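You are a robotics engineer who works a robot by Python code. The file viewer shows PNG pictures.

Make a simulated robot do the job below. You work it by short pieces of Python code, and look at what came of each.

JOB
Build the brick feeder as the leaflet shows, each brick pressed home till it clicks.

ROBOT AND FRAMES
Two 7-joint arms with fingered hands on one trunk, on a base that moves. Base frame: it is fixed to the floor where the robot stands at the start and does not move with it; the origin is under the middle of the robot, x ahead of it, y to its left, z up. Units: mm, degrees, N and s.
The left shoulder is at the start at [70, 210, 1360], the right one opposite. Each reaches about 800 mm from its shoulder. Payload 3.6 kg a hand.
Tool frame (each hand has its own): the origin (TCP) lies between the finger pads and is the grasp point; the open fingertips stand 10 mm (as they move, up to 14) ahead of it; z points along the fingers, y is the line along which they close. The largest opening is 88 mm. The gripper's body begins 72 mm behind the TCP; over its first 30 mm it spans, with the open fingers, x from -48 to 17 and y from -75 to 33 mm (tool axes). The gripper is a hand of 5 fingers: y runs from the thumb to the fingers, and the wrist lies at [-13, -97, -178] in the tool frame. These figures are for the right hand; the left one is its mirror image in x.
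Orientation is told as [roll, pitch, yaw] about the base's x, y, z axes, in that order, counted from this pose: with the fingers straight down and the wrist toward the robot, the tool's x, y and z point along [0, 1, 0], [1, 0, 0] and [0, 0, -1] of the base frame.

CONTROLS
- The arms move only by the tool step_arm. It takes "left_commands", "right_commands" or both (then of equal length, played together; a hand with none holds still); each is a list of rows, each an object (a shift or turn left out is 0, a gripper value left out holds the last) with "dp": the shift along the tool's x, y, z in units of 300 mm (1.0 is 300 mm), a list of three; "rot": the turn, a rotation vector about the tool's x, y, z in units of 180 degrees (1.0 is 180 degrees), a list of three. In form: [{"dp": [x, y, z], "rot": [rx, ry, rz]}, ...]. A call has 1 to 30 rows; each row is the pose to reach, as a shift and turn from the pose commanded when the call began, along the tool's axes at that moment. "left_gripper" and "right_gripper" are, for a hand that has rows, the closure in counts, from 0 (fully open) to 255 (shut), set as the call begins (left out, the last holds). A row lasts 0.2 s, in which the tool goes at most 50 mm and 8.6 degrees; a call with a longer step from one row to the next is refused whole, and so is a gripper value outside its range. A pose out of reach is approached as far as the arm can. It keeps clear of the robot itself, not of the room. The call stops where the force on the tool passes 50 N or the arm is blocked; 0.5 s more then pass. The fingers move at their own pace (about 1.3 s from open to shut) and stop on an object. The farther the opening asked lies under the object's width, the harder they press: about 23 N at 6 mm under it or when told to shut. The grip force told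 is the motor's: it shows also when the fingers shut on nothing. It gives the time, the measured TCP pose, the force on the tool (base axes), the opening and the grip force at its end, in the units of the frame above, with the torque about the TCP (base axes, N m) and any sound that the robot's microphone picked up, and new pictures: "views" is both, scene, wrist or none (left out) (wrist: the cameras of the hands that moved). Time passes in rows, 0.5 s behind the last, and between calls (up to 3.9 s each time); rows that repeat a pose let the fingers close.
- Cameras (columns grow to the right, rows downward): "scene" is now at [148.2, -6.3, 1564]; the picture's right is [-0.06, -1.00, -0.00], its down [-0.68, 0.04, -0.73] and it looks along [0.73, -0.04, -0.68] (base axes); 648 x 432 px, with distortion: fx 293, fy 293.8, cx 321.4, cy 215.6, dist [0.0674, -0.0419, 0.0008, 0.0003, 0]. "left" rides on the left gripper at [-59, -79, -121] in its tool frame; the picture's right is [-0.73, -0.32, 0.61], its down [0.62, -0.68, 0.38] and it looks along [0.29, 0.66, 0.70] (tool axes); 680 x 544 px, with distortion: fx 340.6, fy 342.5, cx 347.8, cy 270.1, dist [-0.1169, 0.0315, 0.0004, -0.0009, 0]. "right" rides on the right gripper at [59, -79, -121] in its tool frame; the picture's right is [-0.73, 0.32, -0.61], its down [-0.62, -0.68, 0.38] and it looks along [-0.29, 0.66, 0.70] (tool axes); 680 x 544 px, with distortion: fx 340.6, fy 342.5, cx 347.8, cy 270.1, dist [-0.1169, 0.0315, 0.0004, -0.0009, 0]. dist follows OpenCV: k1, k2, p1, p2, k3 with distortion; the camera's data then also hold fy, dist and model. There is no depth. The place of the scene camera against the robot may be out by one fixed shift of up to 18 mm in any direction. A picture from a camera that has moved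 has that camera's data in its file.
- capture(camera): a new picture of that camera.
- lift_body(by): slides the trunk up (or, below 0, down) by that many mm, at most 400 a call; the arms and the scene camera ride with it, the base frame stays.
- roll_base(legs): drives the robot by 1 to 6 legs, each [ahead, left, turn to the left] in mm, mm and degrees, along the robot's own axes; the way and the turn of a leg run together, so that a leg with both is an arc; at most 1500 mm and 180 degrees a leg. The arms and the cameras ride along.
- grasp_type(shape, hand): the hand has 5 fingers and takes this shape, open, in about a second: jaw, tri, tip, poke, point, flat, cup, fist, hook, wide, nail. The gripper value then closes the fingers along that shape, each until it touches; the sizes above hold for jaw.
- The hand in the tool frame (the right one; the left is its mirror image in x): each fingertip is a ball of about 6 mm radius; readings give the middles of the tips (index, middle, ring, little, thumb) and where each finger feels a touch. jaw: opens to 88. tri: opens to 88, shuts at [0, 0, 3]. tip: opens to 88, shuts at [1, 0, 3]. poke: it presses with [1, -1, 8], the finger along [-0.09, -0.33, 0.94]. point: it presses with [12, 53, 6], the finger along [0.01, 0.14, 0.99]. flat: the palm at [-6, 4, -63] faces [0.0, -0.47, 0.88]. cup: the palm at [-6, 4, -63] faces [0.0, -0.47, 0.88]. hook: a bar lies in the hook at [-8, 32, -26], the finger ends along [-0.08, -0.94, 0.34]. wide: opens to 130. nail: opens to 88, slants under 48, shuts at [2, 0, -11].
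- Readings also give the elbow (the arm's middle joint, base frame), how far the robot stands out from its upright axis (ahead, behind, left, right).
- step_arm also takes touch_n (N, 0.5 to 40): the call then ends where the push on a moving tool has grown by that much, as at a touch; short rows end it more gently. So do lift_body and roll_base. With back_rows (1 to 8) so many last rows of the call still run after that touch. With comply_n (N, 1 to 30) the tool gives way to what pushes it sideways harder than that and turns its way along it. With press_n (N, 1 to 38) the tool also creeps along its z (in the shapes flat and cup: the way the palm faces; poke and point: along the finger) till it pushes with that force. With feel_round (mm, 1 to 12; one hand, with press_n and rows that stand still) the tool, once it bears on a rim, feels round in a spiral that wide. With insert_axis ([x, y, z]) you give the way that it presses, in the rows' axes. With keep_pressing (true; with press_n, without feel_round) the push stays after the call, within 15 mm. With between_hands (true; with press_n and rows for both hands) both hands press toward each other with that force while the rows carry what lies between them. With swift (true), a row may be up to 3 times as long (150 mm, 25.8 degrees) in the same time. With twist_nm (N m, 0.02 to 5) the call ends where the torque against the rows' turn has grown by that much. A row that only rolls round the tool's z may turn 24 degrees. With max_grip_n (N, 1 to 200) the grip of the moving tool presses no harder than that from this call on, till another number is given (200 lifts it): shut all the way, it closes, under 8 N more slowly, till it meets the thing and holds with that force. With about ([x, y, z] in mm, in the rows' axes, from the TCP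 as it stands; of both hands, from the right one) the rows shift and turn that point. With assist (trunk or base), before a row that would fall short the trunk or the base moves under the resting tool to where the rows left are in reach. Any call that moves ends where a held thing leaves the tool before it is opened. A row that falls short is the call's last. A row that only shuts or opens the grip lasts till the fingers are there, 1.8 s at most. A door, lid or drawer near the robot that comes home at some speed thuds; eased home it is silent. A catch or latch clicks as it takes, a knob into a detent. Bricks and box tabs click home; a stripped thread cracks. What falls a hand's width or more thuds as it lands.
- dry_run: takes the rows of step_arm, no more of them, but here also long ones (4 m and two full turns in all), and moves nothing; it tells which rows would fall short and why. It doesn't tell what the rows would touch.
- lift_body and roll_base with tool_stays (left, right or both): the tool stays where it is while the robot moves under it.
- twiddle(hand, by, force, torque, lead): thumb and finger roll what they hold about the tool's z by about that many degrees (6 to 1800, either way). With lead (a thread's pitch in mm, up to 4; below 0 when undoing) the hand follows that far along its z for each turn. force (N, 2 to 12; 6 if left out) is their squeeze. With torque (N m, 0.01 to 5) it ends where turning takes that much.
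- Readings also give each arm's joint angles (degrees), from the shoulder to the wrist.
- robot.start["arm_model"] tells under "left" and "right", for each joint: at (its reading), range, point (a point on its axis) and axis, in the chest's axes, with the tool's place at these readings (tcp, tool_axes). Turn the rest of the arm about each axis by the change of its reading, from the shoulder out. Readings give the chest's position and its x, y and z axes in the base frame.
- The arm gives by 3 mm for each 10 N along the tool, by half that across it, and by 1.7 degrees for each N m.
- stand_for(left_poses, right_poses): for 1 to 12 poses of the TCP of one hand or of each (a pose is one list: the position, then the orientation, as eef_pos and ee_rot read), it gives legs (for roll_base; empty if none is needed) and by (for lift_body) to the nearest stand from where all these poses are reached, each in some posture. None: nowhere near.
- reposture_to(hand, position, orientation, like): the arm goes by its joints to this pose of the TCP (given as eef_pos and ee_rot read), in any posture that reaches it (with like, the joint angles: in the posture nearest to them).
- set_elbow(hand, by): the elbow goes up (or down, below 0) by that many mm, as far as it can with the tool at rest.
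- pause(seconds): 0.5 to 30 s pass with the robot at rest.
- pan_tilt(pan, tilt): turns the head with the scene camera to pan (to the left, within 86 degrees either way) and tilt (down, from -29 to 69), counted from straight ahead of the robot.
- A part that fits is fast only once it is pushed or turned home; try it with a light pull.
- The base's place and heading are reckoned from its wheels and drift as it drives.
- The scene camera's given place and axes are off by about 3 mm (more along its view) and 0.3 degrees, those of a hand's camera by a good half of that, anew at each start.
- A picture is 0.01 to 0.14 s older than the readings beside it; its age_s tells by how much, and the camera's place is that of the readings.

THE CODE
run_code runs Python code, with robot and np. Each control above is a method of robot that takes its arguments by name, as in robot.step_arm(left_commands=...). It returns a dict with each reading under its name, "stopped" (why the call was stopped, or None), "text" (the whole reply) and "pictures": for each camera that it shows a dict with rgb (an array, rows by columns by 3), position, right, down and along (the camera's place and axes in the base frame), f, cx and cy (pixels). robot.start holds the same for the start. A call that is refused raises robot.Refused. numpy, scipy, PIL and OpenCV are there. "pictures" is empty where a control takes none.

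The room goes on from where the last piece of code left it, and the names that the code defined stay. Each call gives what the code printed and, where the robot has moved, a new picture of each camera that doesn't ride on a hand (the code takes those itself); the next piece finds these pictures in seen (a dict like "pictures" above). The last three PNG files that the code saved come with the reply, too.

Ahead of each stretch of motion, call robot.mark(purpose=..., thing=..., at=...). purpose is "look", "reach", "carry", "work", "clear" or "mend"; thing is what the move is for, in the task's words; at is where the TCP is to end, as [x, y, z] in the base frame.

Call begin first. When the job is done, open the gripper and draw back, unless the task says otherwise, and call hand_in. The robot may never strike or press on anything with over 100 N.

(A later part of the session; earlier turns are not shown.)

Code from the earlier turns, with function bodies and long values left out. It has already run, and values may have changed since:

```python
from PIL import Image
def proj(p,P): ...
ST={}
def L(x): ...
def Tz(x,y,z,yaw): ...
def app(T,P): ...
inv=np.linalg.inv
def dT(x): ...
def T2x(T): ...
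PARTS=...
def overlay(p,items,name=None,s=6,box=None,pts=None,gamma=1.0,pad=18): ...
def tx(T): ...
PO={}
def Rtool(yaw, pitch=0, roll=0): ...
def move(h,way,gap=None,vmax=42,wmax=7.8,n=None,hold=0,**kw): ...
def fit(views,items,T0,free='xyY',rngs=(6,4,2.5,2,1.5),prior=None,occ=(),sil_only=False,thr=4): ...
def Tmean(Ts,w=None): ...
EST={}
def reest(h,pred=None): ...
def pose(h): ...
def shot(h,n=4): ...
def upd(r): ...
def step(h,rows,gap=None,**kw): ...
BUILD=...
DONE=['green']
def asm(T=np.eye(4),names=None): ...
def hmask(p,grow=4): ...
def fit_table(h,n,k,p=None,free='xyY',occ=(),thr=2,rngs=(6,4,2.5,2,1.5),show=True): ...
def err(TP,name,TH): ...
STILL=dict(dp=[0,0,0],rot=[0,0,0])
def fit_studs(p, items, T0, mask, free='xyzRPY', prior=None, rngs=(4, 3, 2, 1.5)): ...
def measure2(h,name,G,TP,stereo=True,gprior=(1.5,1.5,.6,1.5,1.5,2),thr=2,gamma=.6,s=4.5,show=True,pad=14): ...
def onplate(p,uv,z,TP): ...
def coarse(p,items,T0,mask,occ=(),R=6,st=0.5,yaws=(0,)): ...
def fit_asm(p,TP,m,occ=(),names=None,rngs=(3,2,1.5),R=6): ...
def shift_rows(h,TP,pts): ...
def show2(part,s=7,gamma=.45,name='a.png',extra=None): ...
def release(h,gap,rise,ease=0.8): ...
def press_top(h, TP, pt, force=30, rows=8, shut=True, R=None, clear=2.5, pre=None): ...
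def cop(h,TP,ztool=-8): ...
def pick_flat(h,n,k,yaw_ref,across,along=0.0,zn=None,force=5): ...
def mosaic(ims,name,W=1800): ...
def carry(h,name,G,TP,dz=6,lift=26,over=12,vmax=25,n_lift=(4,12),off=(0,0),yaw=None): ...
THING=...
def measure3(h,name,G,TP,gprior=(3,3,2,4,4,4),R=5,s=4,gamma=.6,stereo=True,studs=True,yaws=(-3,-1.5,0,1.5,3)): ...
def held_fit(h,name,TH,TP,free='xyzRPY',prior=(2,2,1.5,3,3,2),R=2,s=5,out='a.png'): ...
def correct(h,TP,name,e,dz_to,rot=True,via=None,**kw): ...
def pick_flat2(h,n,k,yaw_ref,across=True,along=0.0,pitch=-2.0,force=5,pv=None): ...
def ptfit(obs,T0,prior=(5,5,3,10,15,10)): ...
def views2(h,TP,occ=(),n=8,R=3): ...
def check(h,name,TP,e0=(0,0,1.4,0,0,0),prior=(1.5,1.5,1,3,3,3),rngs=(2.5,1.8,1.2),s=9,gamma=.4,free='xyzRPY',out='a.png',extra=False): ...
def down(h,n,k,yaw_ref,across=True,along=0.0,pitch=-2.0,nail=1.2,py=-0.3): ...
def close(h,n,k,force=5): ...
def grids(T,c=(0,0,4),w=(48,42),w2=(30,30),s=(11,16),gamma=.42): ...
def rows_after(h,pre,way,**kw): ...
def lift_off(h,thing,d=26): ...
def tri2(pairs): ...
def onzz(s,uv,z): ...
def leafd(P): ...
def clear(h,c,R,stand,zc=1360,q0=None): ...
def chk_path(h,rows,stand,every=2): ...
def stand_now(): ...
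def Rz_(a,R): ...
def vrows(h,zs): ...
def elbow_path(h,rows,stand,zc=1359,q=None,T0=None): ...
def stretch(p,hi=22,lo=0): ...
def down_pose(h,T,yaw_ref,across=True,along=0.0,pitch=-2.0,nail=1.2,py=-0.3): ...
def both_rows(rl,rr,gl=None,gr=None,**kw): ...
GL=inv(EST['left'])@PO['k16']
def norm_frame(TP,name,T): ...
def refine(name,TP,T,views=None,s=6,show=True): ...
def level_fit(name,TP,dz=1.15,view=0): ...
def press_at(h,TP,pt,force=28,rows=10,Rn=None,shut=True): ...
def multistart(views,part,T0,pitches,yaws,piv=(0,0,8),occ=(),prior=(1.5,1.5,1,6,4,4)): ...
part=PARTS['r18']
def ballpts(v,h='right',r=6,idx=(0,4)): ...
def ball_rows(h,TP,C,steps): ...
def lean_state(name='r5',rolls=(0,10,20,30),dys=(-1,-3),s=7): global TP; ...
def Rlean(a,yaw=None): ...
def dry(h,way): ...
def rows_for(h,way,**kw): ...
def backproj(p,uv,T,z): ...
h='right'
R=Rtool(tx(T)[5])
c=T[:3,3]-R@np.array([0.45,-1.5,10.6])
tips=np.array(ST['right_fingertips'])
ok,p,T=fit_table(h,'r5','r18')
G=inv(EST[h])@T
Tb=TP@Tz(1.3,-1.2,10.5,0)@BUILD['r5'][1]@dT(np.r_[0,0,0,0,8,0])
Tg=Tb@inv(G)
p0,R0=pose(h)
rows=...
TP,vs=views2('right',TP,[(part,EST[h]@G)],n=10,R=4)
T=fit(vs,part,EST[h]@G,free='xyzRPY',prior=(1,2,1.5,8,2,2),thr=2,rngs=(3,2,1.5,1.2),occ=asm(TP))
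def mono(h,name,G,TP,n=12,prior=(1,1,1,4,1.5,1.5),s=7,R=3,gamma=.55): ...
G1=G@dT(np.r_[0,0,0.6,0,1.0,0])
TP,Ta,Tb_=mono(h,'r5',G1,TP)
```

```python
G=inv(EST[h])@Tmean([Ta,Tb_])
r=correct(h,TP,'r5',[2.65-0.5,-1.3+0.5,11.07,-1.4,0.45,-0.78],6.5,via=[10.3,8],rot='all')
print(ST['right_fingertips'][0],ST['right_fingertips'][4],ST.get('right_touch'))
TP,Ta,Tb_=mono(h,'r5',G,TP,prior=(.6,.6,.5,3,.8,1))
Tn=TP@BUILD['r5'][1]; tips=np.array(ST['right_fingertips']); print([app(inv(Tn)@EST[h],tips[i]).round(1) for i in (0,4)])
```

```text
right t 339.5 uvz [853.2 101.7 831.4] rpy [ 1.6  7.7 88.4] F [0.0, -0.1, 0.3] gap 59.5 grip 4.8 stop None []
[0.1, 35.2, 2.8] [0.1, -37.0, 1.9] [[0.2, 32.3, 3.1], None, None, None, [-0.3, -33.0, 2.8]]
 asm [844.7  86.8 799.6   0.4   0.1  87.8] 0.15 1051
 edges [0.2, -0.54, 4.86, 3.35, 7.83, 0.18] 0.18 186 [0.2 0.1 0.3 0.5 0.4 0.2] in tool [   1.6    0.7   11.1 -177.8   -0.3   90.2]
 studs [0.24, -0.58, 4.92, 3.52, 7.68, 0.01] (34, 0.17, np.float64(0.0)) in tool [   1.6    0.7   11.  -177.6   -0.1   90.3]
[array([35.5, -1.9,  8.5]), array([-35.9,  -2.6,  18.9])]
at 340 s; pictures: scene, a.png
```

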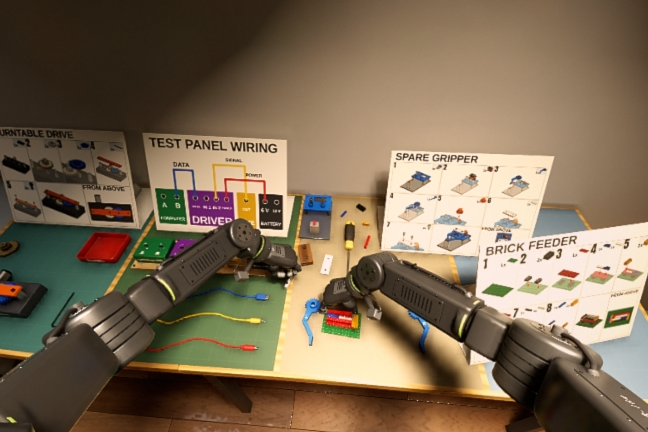

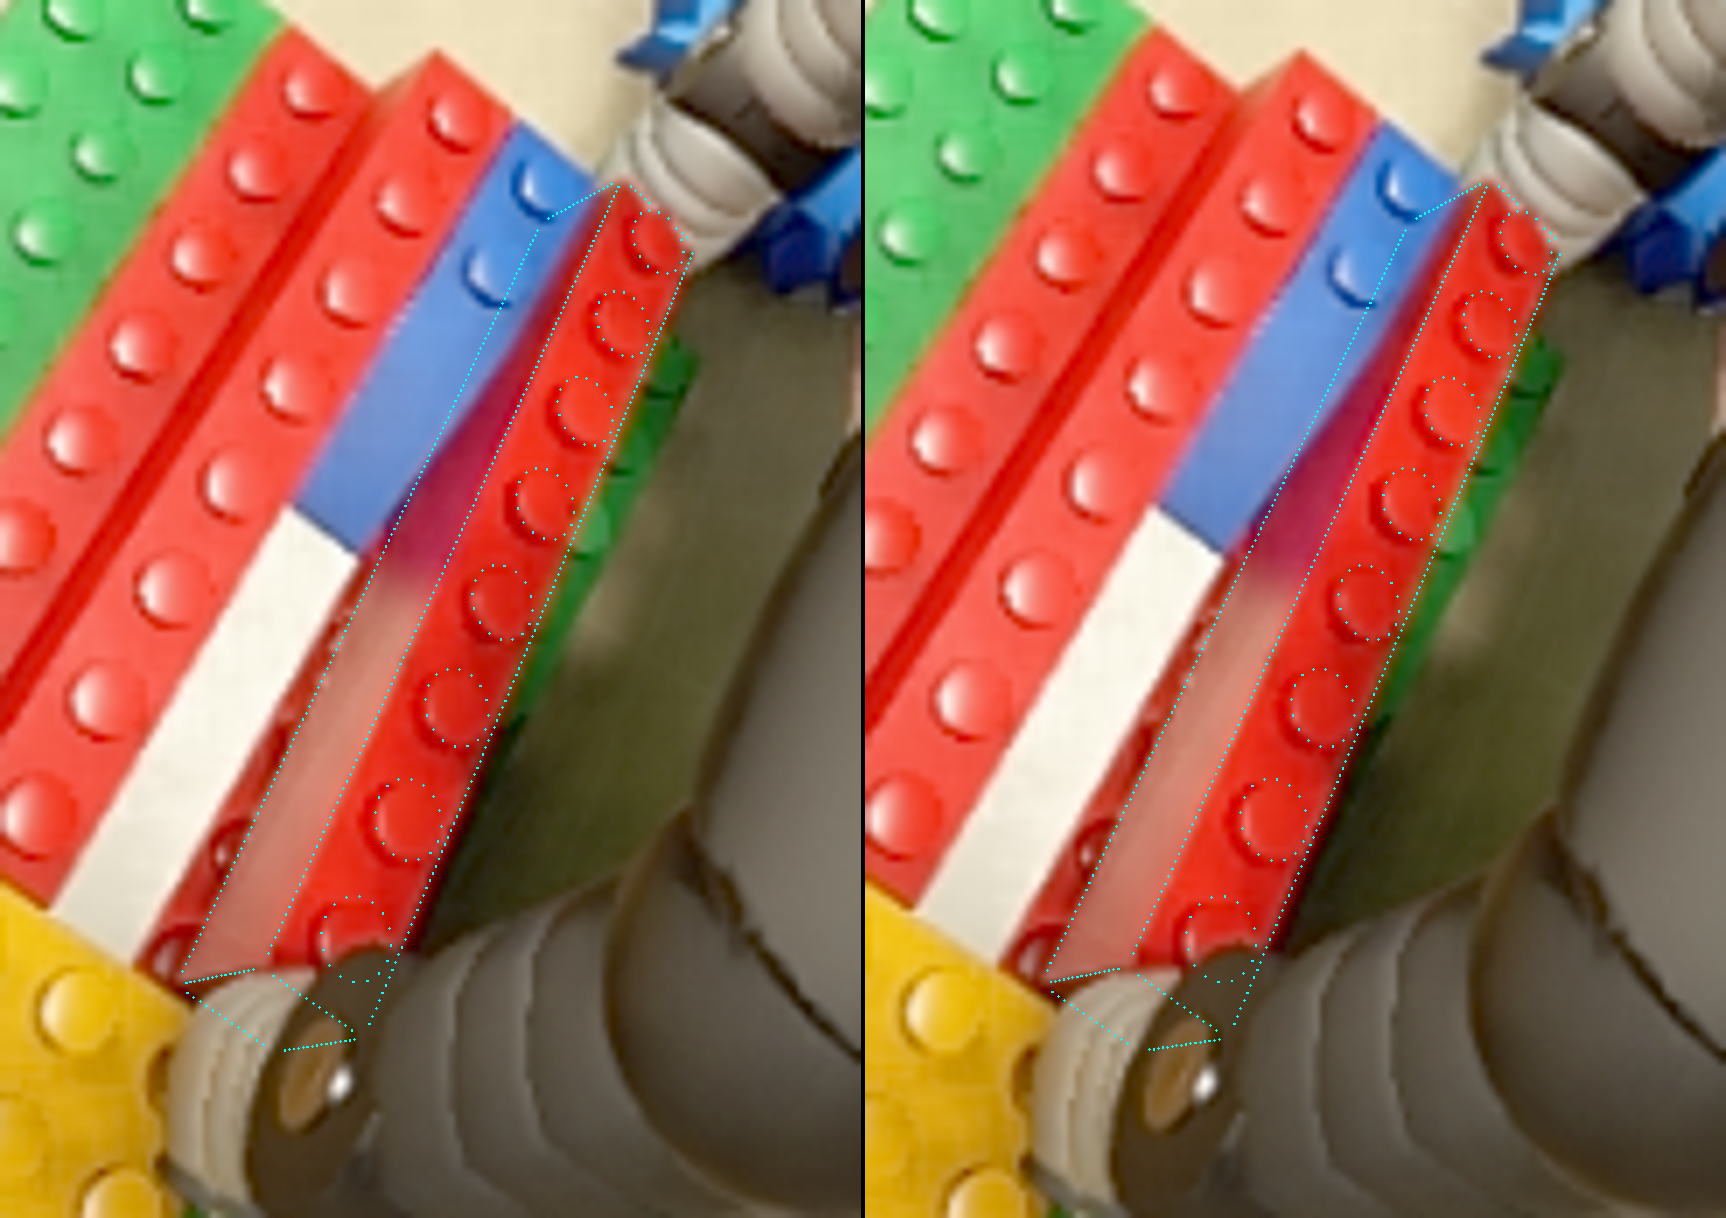

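```python
C=app(Tn,[29,0,1.2])
r=step(h,ball_rows(h,TP,C,[(0,0.15,0.1,-1.0,0.6,0)]))
print(ST['right_fingertips'][0],ST['right_fingertips'][4],ST.get('right_touch'))
r=step(h,[STILL],gap=66)
print(ST['right_fingertips'][0],ST['right_fingertips'][4],ST.get('right_touch'))
p=shot(h,12); m=hmask(p); TP=fit_asm(p,TP,m,[(part,TP@BUILD['r5'][1])],R=4); print(tx(TP),fit.med,fit.n)
measure2.views=[(p,m)]; T=level_fit('r5',TP)
overlay(p,[(part,T)]+asm(TP),s=7,gamma=.6,pad=10,name='a.png');
```

```text
right t 340.2 uvz [853.9 101.2 831.6] rpy [ 0.5  8.2 88.3] F [0.6, 0.8, 0.0] gap 59.4 grip 4.8 stop None []
[0.1, 35.2, 2.8] [1.0, -36.8, 1.8] [[0.0, 31.3, 2.3], None, None, None, [1.1, -32.1, 1.3]]
right t 341.7 uvz [854.2 101.1 831.5] rpy [ 0.4  8.2 88.3] F [0.08, -0.06, 0.04] gap 63.5 grip 0.0 stop None []
[-0.2, 37.8, 3.2] [-1.0, -39.5, 2.6] None
[845.7  86.6 799.5   0.4   0.1  87.3] 0.14 1066
  level fit view 0 [-0.59, -0.3, 1.15, -0.0, -0.0, -1.09] 0.4 92
at 342 s; pictures: scene, a.png
```

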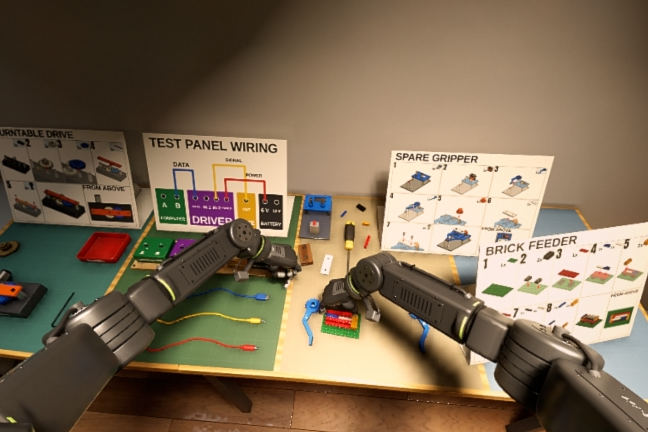

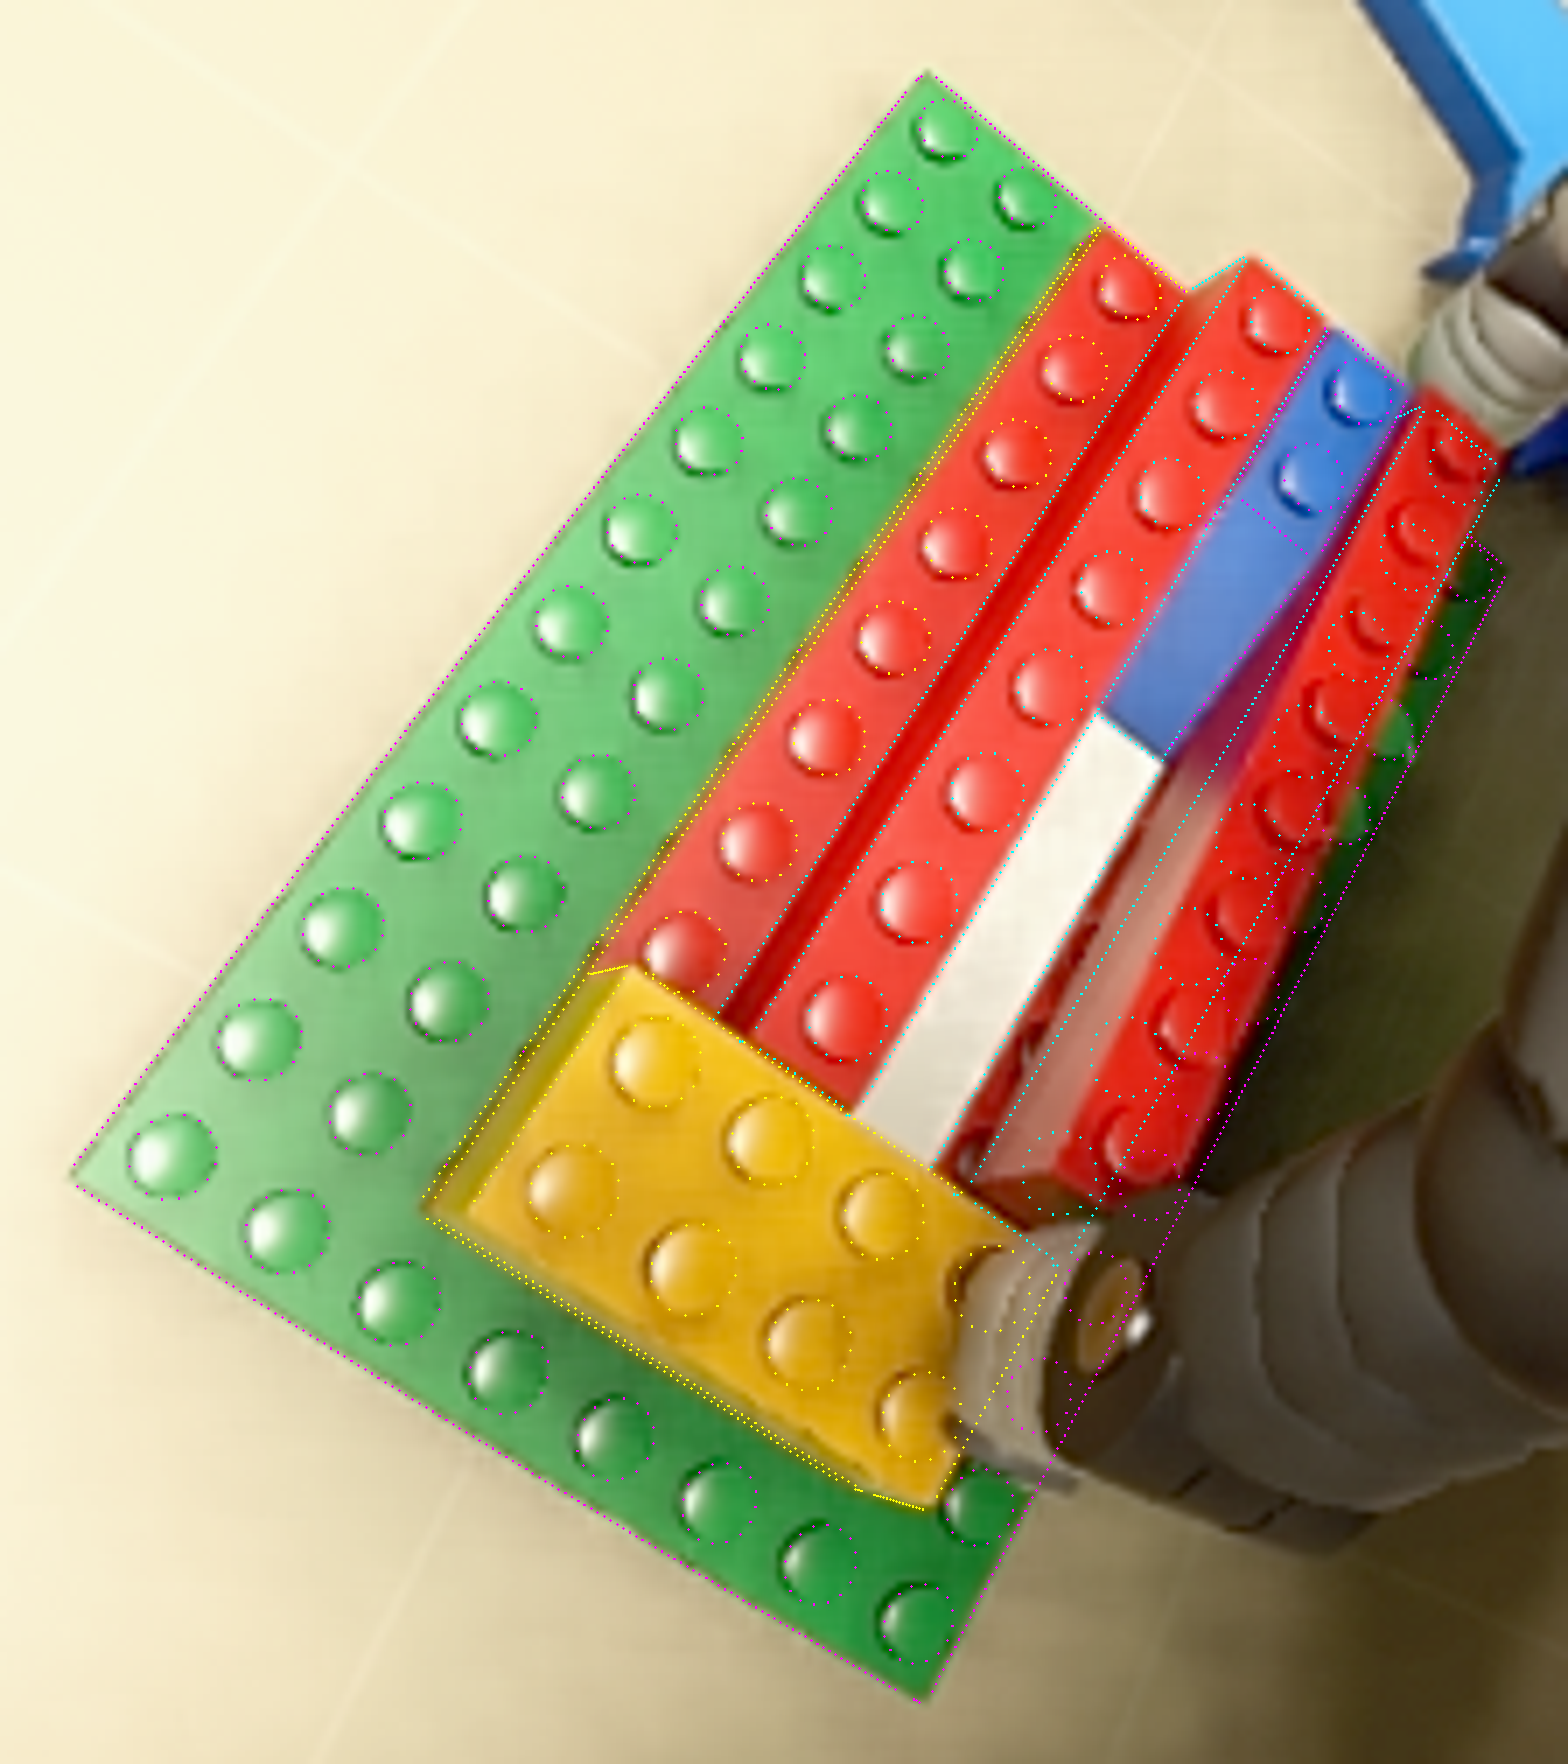

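```python
res=[]
for pit in (6.5,7.5,8.5):
  for dx in (-.5,.3):
    T0=TP@Tz(dx,-.4,1.1+28*np.sin(np.radians(pit)),0)@BUILD['r5'][1]@dT(np.r_[0,0,0,0,pit,0])
    T=fit([(p,m)],part,T0,free='xyzRPY',prior=(1,1,.7,4,1.5,1.5),thr=2,rngs=(3,2,1.5,1.2),occ=asm(TP)); e1=err(TP,'r5',T); q1=(fit.med,fit.n)
    T2=fit_studs(p,[(part,np.eye(4))],T,m,prior=(1,1,.7,4,1.5,1.5),rngs=(2,1.5))
    print(e1,q1,err(TP,'r5',T2),fit_studs.info,'corners',[app(inv(TP@BUILD['r5'][1])@T,c_).round(1) for c_ in ([-31.9,3.9,0],[31.9,3.9,0])]); res.append(T)
T=res[3]
c0=proj(p,app(T,[[-31.9,0,3]]))[0]; c1=proj(p,app(T,[[28,0,8]]))[0]
mosaic([overlay(p,[(part,T)]+asm(TP),s=14,gamma=.5,box=(int(c[0]-32),int(c[1]-32),int(c[0]+32),int(c[1]+32))) for c in (c0,c1)],'a.png',W=2200)
```

```text
[0.66, -0.6, 4.08, 0.39, 6.75, 0.43] (0.11, 209) [0.69, -0.68, 4.2, 0.49, 6.26, 0.32] (37, 0.17, np.float64(0.0)) corners [array([-31. ,   3. ,   7.9]), array([32.3,  3.5,  0.4])]
[0.8, -0.6, 4.07, 0.41, 6.42, 0.59] (0.11, 209) [0.76, -0.7, 4.13, 0.54, 6.11, 0.4] (37, 0.19, np.float64(0.0)) corners [array([-30.9,   3. ,   7.7]), array([32.5,  3.6,  0.5])]
[-0.08, -0.47, 4.53, 0.25, 8.06, -0.16] (0.14, 211) [0.24, -0.51, 4.8, 0.25, 7.05, -0.14] (38, 0.15, np.float64(0.01)) corners [array([-31.7,   3.5,   9. ]), array([31.5,  3.4,  0.1])]
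[0.55, -0.47, 4.42, 0.31, 6.98, 0.35] (0.12, 208) [0.51, -0.56, 4.54, 0.43, 6.43, 0.32] (37, 0.13, np.float64(0.0)) corners [array([-31.1,   3.2,   8.3]), array([32.2,  3.6,  0.6])]
[-0.41, -0.34, 4.92, 0.14, 8.67, -0.42] (0.14, 212) [-0.05, -0.37, 5.23, 0.13, 7.49, -0.3] (38, 0.17, np.float64(0.01)) corners [array([-31.9,   3.8,   9.7]), array([31.2,  3.3,  0.1])]
[-0.17, -0.35, 4.87, 0.14, 8.22, -0.22] (0.13, 211) [0.07, -0.39, 5.12, 0.12, 7.22, -0.15] (38, 0.16, np.float64(0.01)) corners [array([-31.7,   3.7,   9.4]), array([31.4,  3.4,  0.3])]
at 342 s; pictures: a.png
```

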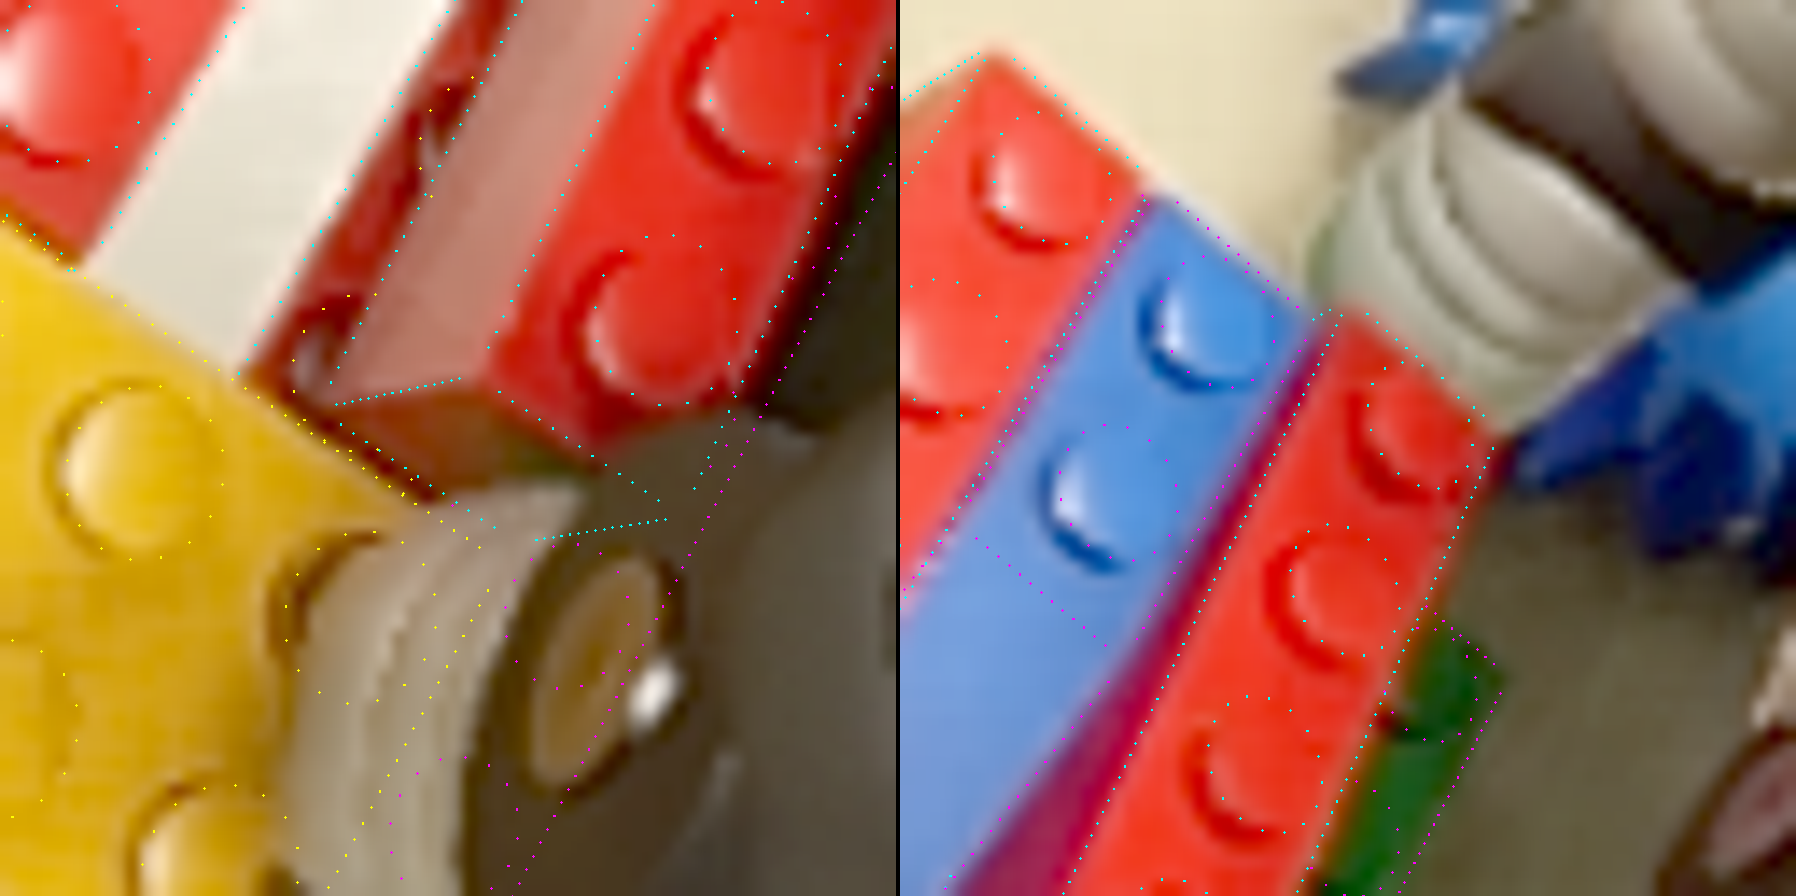

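```python
Rn=Rtool(tx(TP)[5],-1); pv=np.array([3.4,-0.3,-4])
c=app(TP,[6,-12.2,50.5])-Rn@pv; p0,R0=pose(h)
robot.mark(purpose="work",thing=THING['r5'],at=L(app(TP,[6,-12.2,28.5])-Rn@pv))
r=step(h,rows_after(h,[3,8],[(c,Rn)],vmax=9,wmax=5))
r=upd(robot.grasp_type(shape='nail',hand='right')); reest('right')
r=step(h,[STILL],gap=0,max_grip_n=8); print(ST['right_fingertips'])
p=shot(h,10); m=hmask(p); TP=fit_asm(p,TP,m,[(part,T)],R=4); print(tx(TP),fit.med,fit.n)
T0=TP@Tz(.3,-.5,4.5,0)@BUILD['r5'][1]@dT(np.r_[0,0,0,0,7,0])
T=fit([(p,m)],part,T0,free='xyzRPY',prior=(1,1,.7,4,1.5,1.5),thr=2,rngs=(3,2,1.5,1.2),occ=asm(TP)); print(err(TP,'r5',T),fit.med,fit.n)
overlay(p,[(part,T)]+asm(TP),s=5,gamma=.6,pad=10,name='a.png');
```

```text
right t 343.4 uvz [851.6 102.5 845.7] rpy [ 0.  -0.9 87.3] F [0.4, -0.6, -0.1] gap 63.5 grip 0.0 stop None []
right t 349.7 uvz [851.8 102.2 845.4] rpy [ 0.1 -0.9 87.4] F [-0.08, 0.07, 0.04] gap 0.1 grip 3.0 stop None []
[[3.1, 2.6, -9.4], [-6.7, -3.8, -39.6], [-21.0, -5.1, -47.7], [-29.7, -7.2, -51.4], [1.7, -5.6, -11.7]]
[846.5  85.7 798.5   0.2   0.1  87.4] 0.14 1227
[0.36, -0.42, 4.37, 0.73, 6.86, 0.39] 0.13 239
at 350 s; pictures: scene, a.png
```

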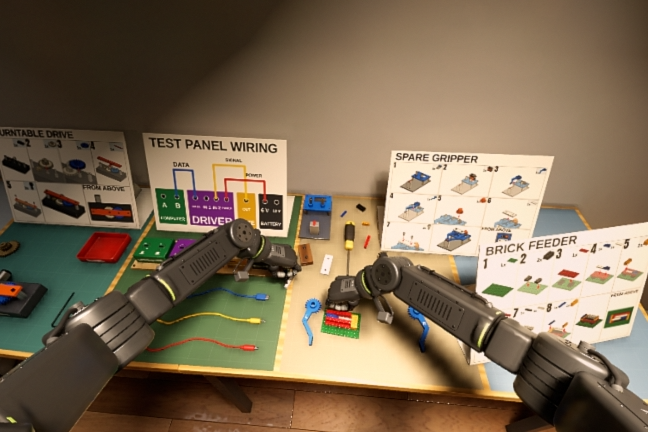

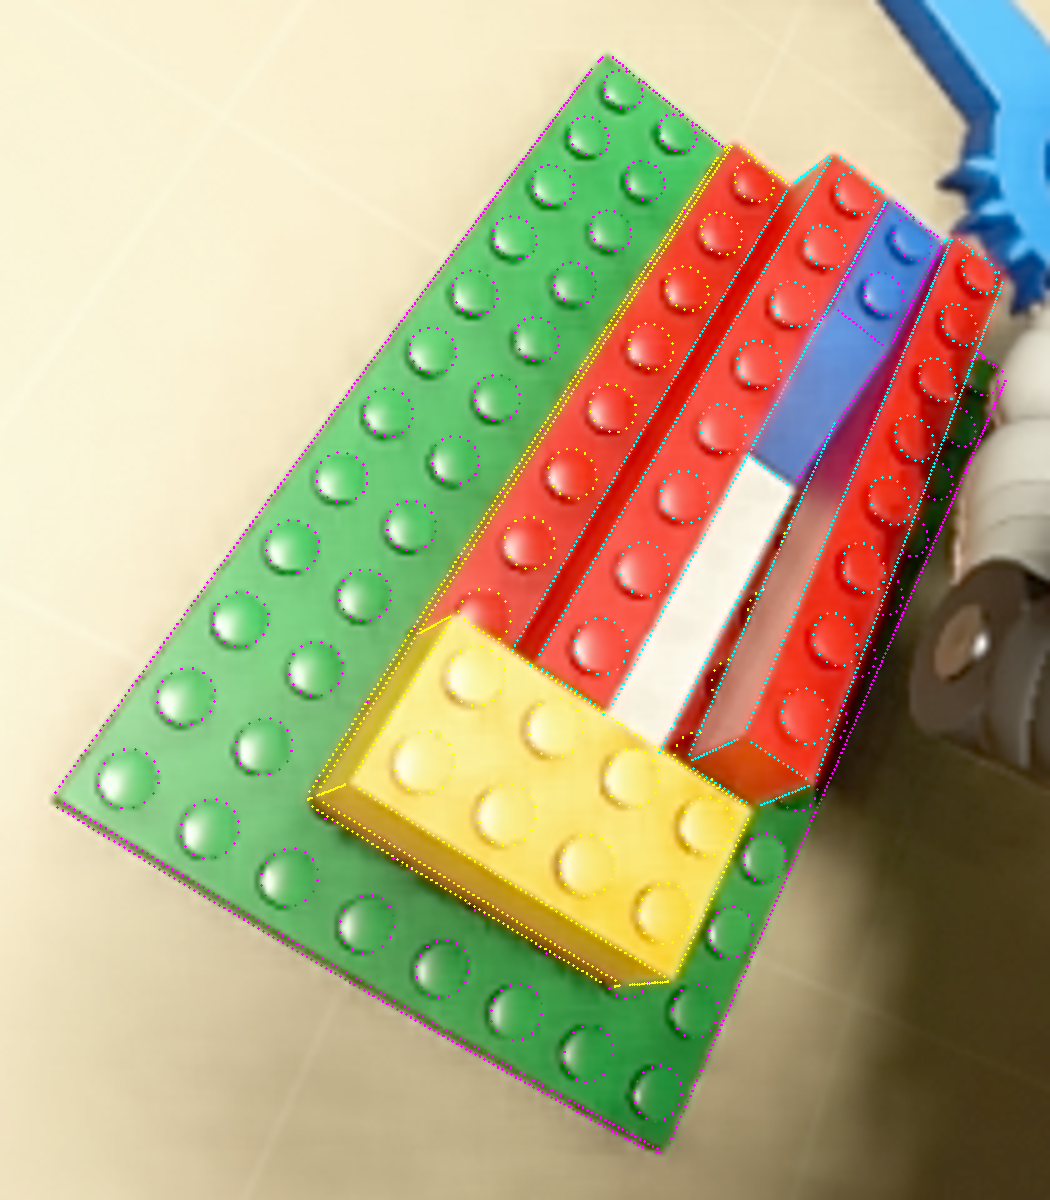

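```python
zpv=app(inv(TP)@EST[h],pv); print(zpv)
d=np.array([6,-12.1,0])-zpv
r=step(h,shift_rows(h,TP,[(d[0]*.5,d[1]*.5,d[2]+45),(d[0],d[1],d[2]+38),(d[0],d[1],d[2]+34),(d[0],d[1]+.1,d[2]+32),(d[0],d[1]+.25,d[2]+30),(d[0],d[1]+.4,d[2]+28.6),(d[0],d[1]+.45,d[2]+28.1)]))
print(ST['right_fingertips'][0],ST['right_fingertips'][4],ST.get('right_touch'),'click' in r['text'])
p=shot(h,10); m=hmask(p); TP=fit_asm(p,TP,m,[(part,TP@BUILD['r5'][1])],R=4); print(tx(TP),fit.med,fit.n)
T0=TP@Tz(0,-.2,1.2,0)@BUILD['r5'][1]
T=fit([(p,m)],part,T0,free='xyzRPY',prior=(1,1,.5,3,1,1.5),thr=2,rngs=(3,2,1.5,1.2),occ=asm(TP)); print(err(TP,'r5',T),fit.med,fit.n)
measure2.views=[(p,m)]; level_fit('r5',TP,dz=1.0)
overlay(p,[(part,T)]+asm(TP),s=6,gamma=.6,pad=10,name='a.png');
```

```text
[  5.7 -12.7  51. ]
right t 351.7 uvz [851.5 101.6 822.7] rpy [ 0.1 -0.8 87.3] F [-0.9, -0.5, -0.3] gap 0.1 grip 8.4 stop None []
[6.8, 2.4, -11.4] [0.5, -6.1, -11.7] None False
[846.8  86.4 798.2   0.2   0.1  87.3] 0.13 1117
[-0.64, -0.46, 1.13, -0.54, -0.33, -0.11] 0.17 70
  level fit view 0 [-0.73, -0.28, 1.0, -0.0, 0.0, 0.14] 0.12 63
at 352 s; pictures: scene, a.png
```

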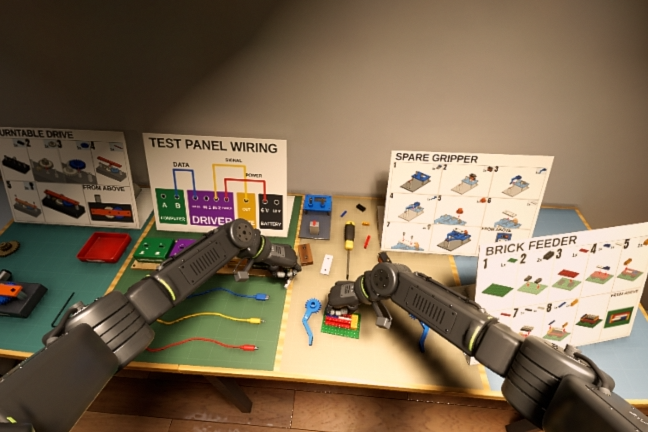

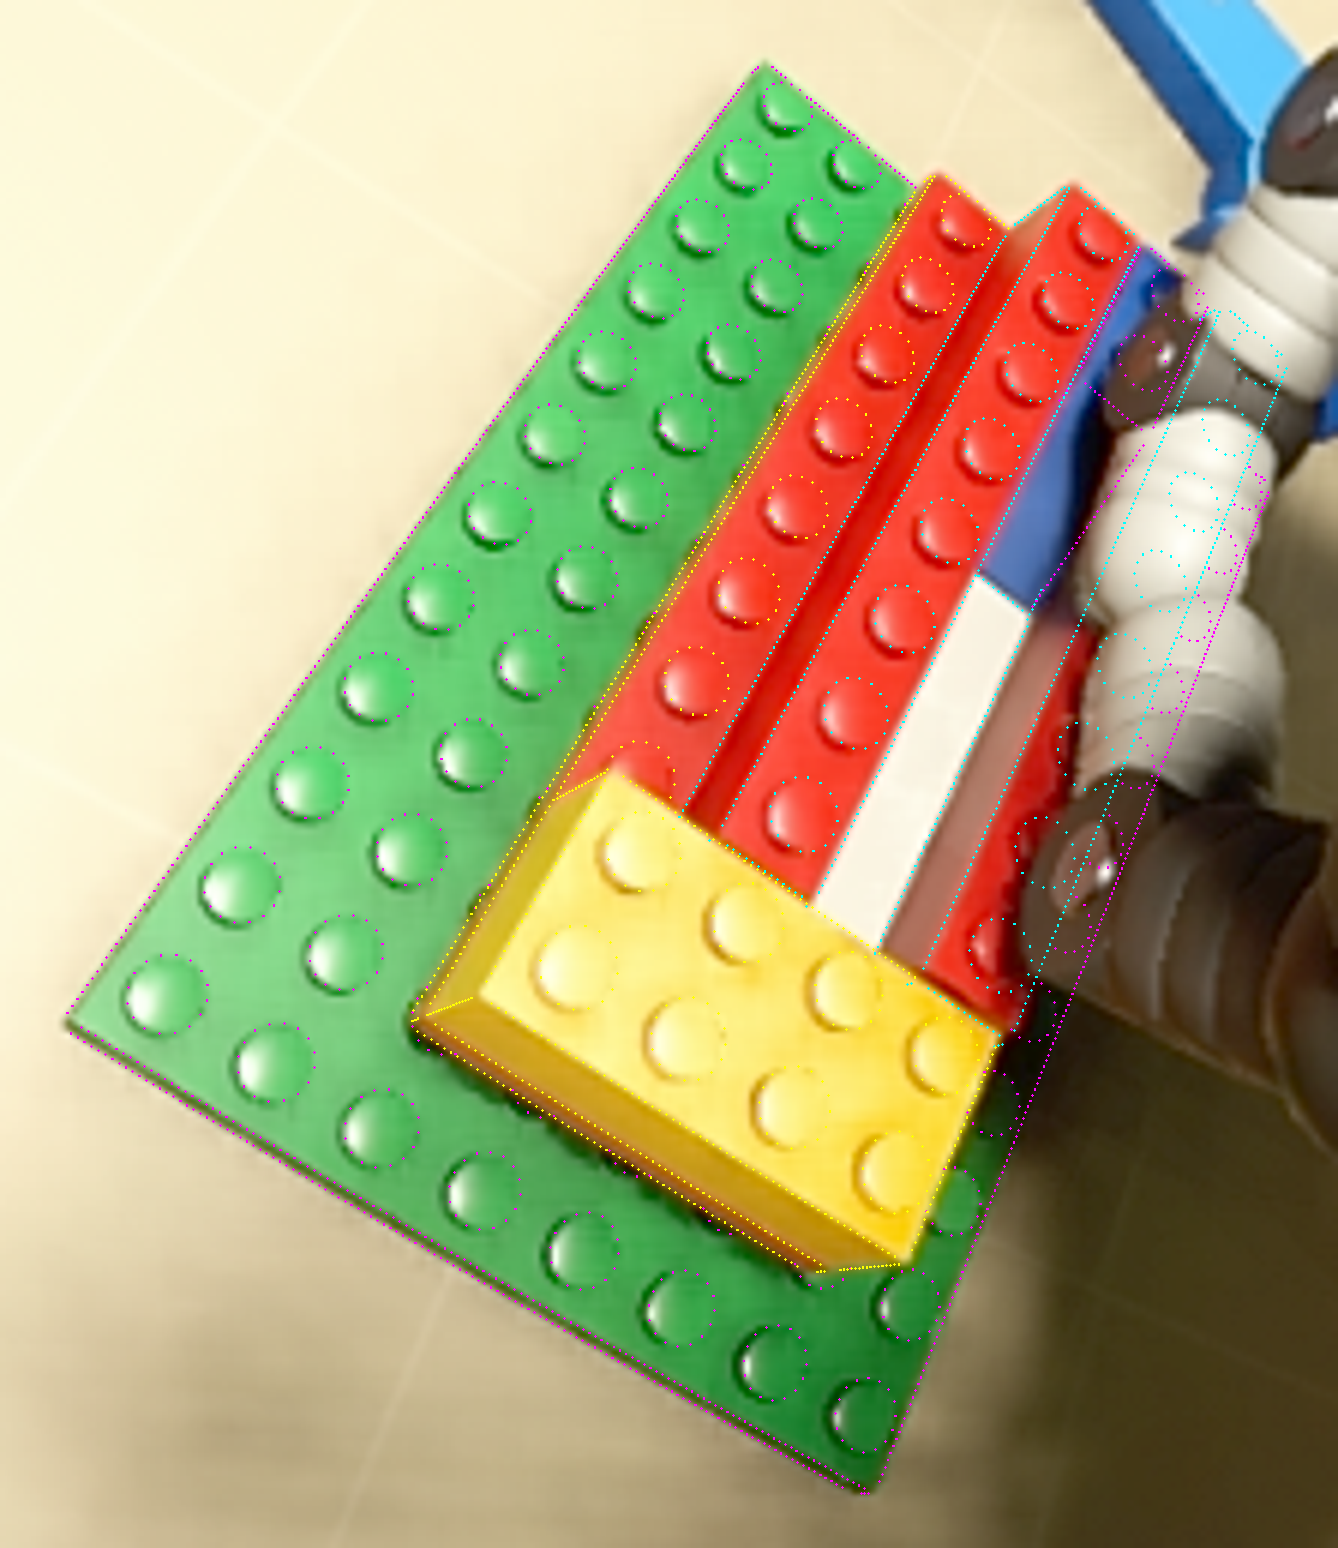

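```python
robot.mark(purpose="work",thing=THING['r5'],at=L(pose(h)[0]+[0,0,-2]))
ck=press_at(h,TP,[7.5,-11.5,28.5],force=35,rows=11,shut=False)
print(ST['right_fingertips'][0],ST['right_fingertips'][4],ST.get('heard'))
p=shot(h,10); m=hmask(p); TP=fit_asm(p,TP,m,[(part,TP@BUILD['r5'][1])],R=4); print(tx(TP),fit.med,fit.n)
measure2.views=[(p,m)]; T=level_fit('r5',TP,dz=0.0)
overlay(p,[(part,TP@BUILD['r5'][1])]+asm(TP),s=6,gamma=.6,pad=10,name='a.png');
```

```text
shift [-0.9  2.5 -0. ] gap to top 0.1
right t 354.3 uvz [854.7 102.2 818.1] rpy [-0.1 -1.4 87.4] F [-7.32, 2.18, 30.32] gap 1.5 grip 7.8 stop None ['heard: click']
  [-8.4, 2.8, 33.4] [[2.7, -1.1, -9.1], None, None, None, None] cop [  8.9 -11.9] CLICK
[5.7, -0.8, -13.3] [0.1, -6.7, -14.7] click
[846.2  87.4 798.    0.2   0.1  87.3] 0.13 1127
  level fit view 0 [-0.38, -0.04, -0.0, -0.0, -0.0, -0.08] 0.16 58
at 354 s; pictures: scene, a.png
```

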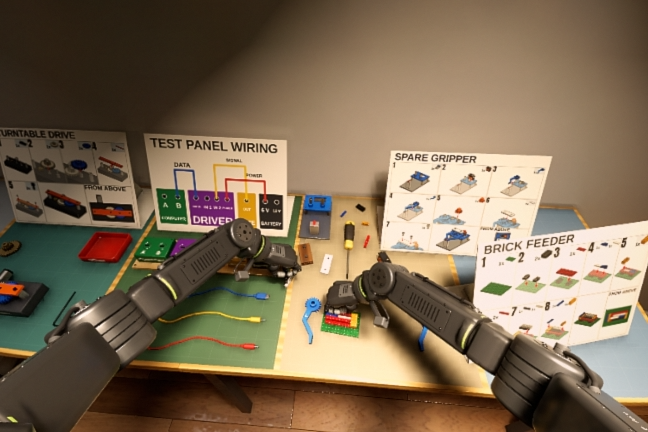

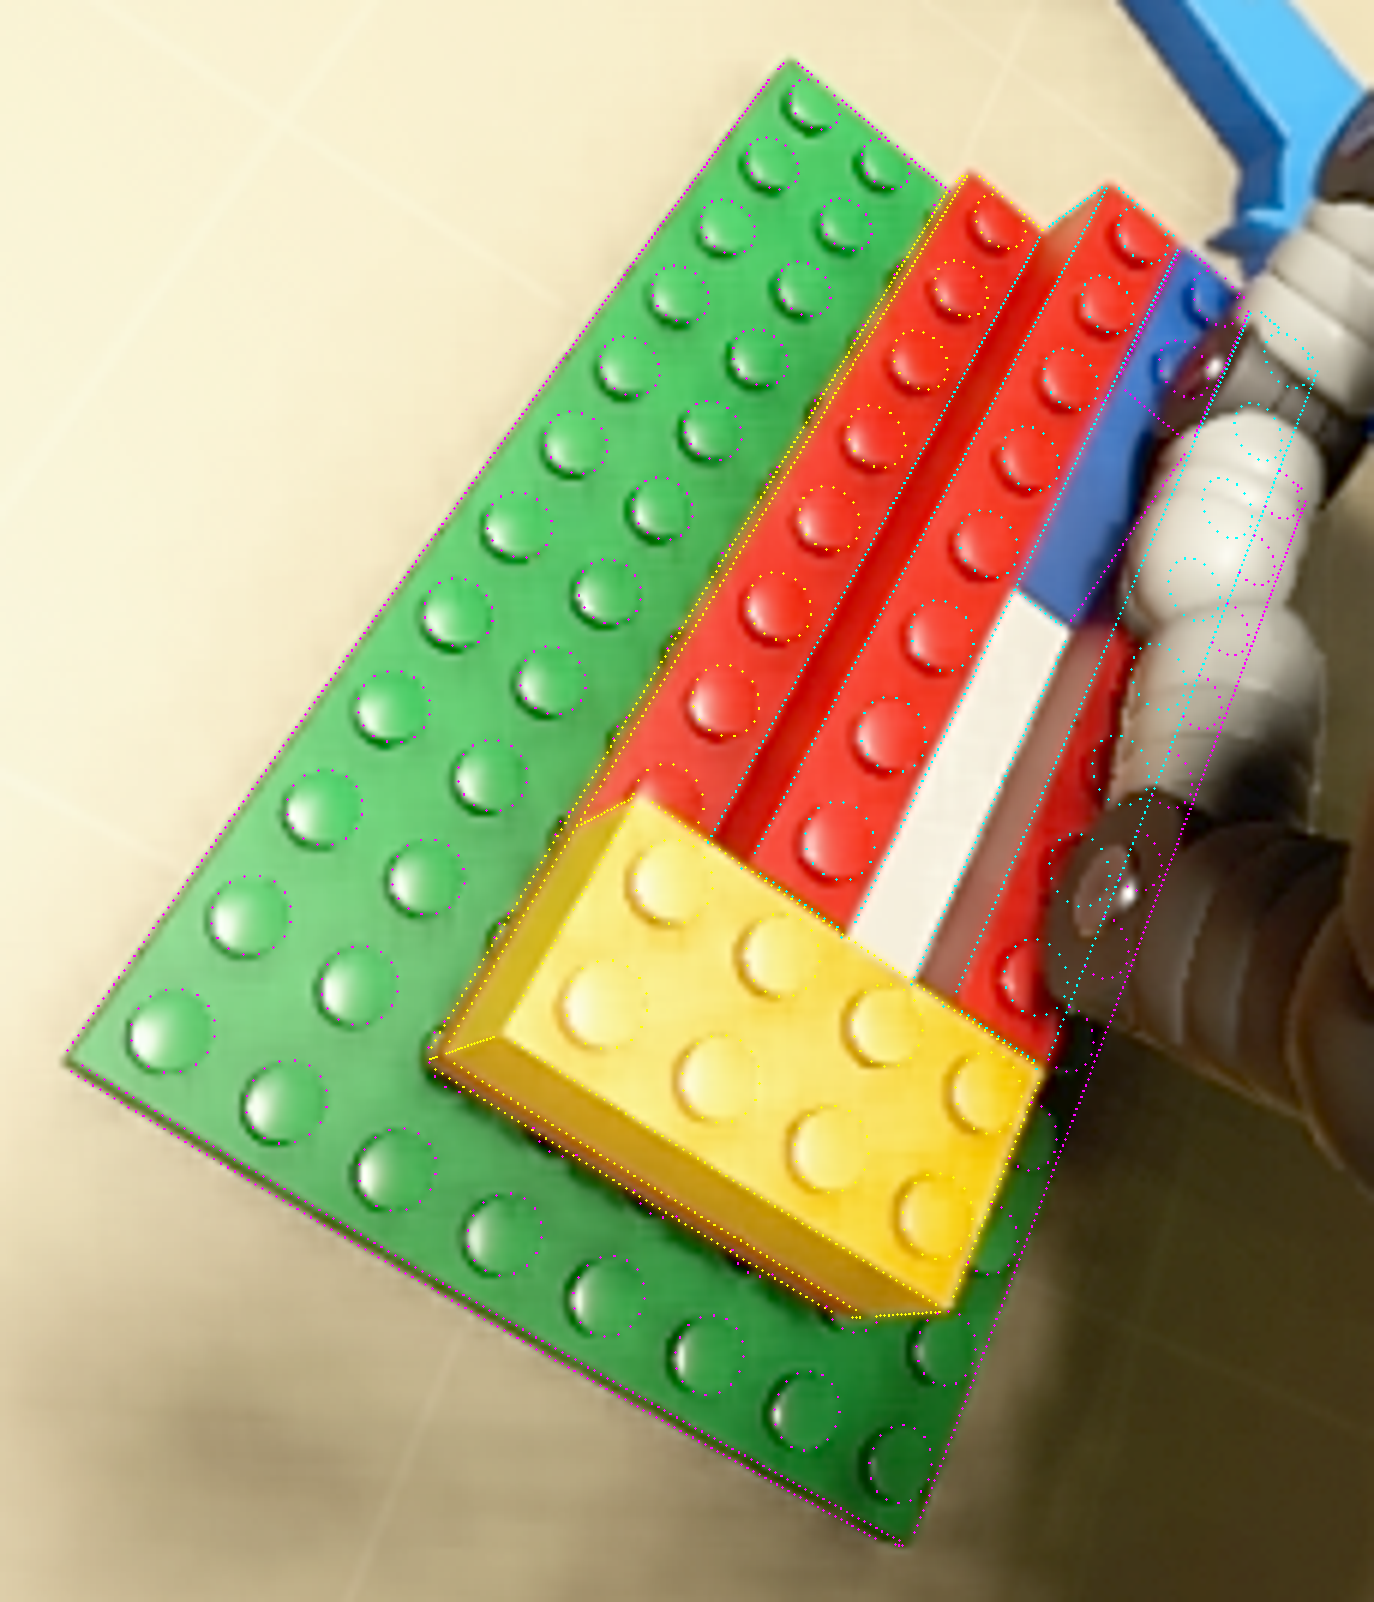

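```python
DONE.append('r5')
robot.mark(purpose="clear",thing=THING['r5'],at=L(pose(h)[0]+[0,0,16]))
r=step(h,vrows(h,[7,14,26]),gap=6)
print(T2x(GL),ST['left_fingertips'],ST['left_touch'])
for n in ('k16','w16','p14','o13'): print(n,BUILD[n][0],T2x(BUILD[n][1]),THING.get(n))
p=shot(h,10); m=hmask(p); TP=fit_asm(p,TP,m,R=4); print(tx(TP),fit.med,fit.n)
S=shot('scene',16)
im1=overlay(p,asm(TP),s=4,gamma=.6,pad=10)
im2=Image.fromarray(S['rgb']).crop((465,225,648,370)).resize((183*7,145*7),Image.LANCZOS)
mosaic([im1,im2],'a.png',W=2200)
import os; print(sorted(f for f in os.listdir('.') if f.endswith('.png')))
```

```text
right t 355.4 uvz [854.7 101.2 832.3] rpy [ 0.  -0.9 87.2] F [0.2, -1.1, -0.2] gap 6.8 grip 0.1 stop None []
[  -2.4   -1.3   -3.3 -179.3    0.    -0.1] [[-2.2, 5.4, -9.3], [7.3, -2.8, -48.2], [20.6, -4.2, -54.3], [31.2, -5.3, -57.9], [-2.1, -10.3, -12.1]] [[-1.8, 2.4, -10.2], None, None, None, [-1.9, -6.5, -11.0]]
k16 b16 [  8.  -12.   25.6   0.    0.    0. ] black 1x6 brick
w16 b16 [ 8.   4.  25.6  0.   0.   0. ] white 1x6 brick
p14 p14 [-36.    0.   25.6   0.    0.   90. ] blue 1x4 plate
o13 o13 [36.  -4.  25.6  0.   0.  90. ] orange 1x3 brick
[846.4  87.2 798.5   0.2   0.   87.2] 0.15 1317
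['a.png', 'b.png', 'c.png', 'l0.png', 'r0.png', 's0.png', 's1.png']
at 355 s; pictures: scene, a.png
```

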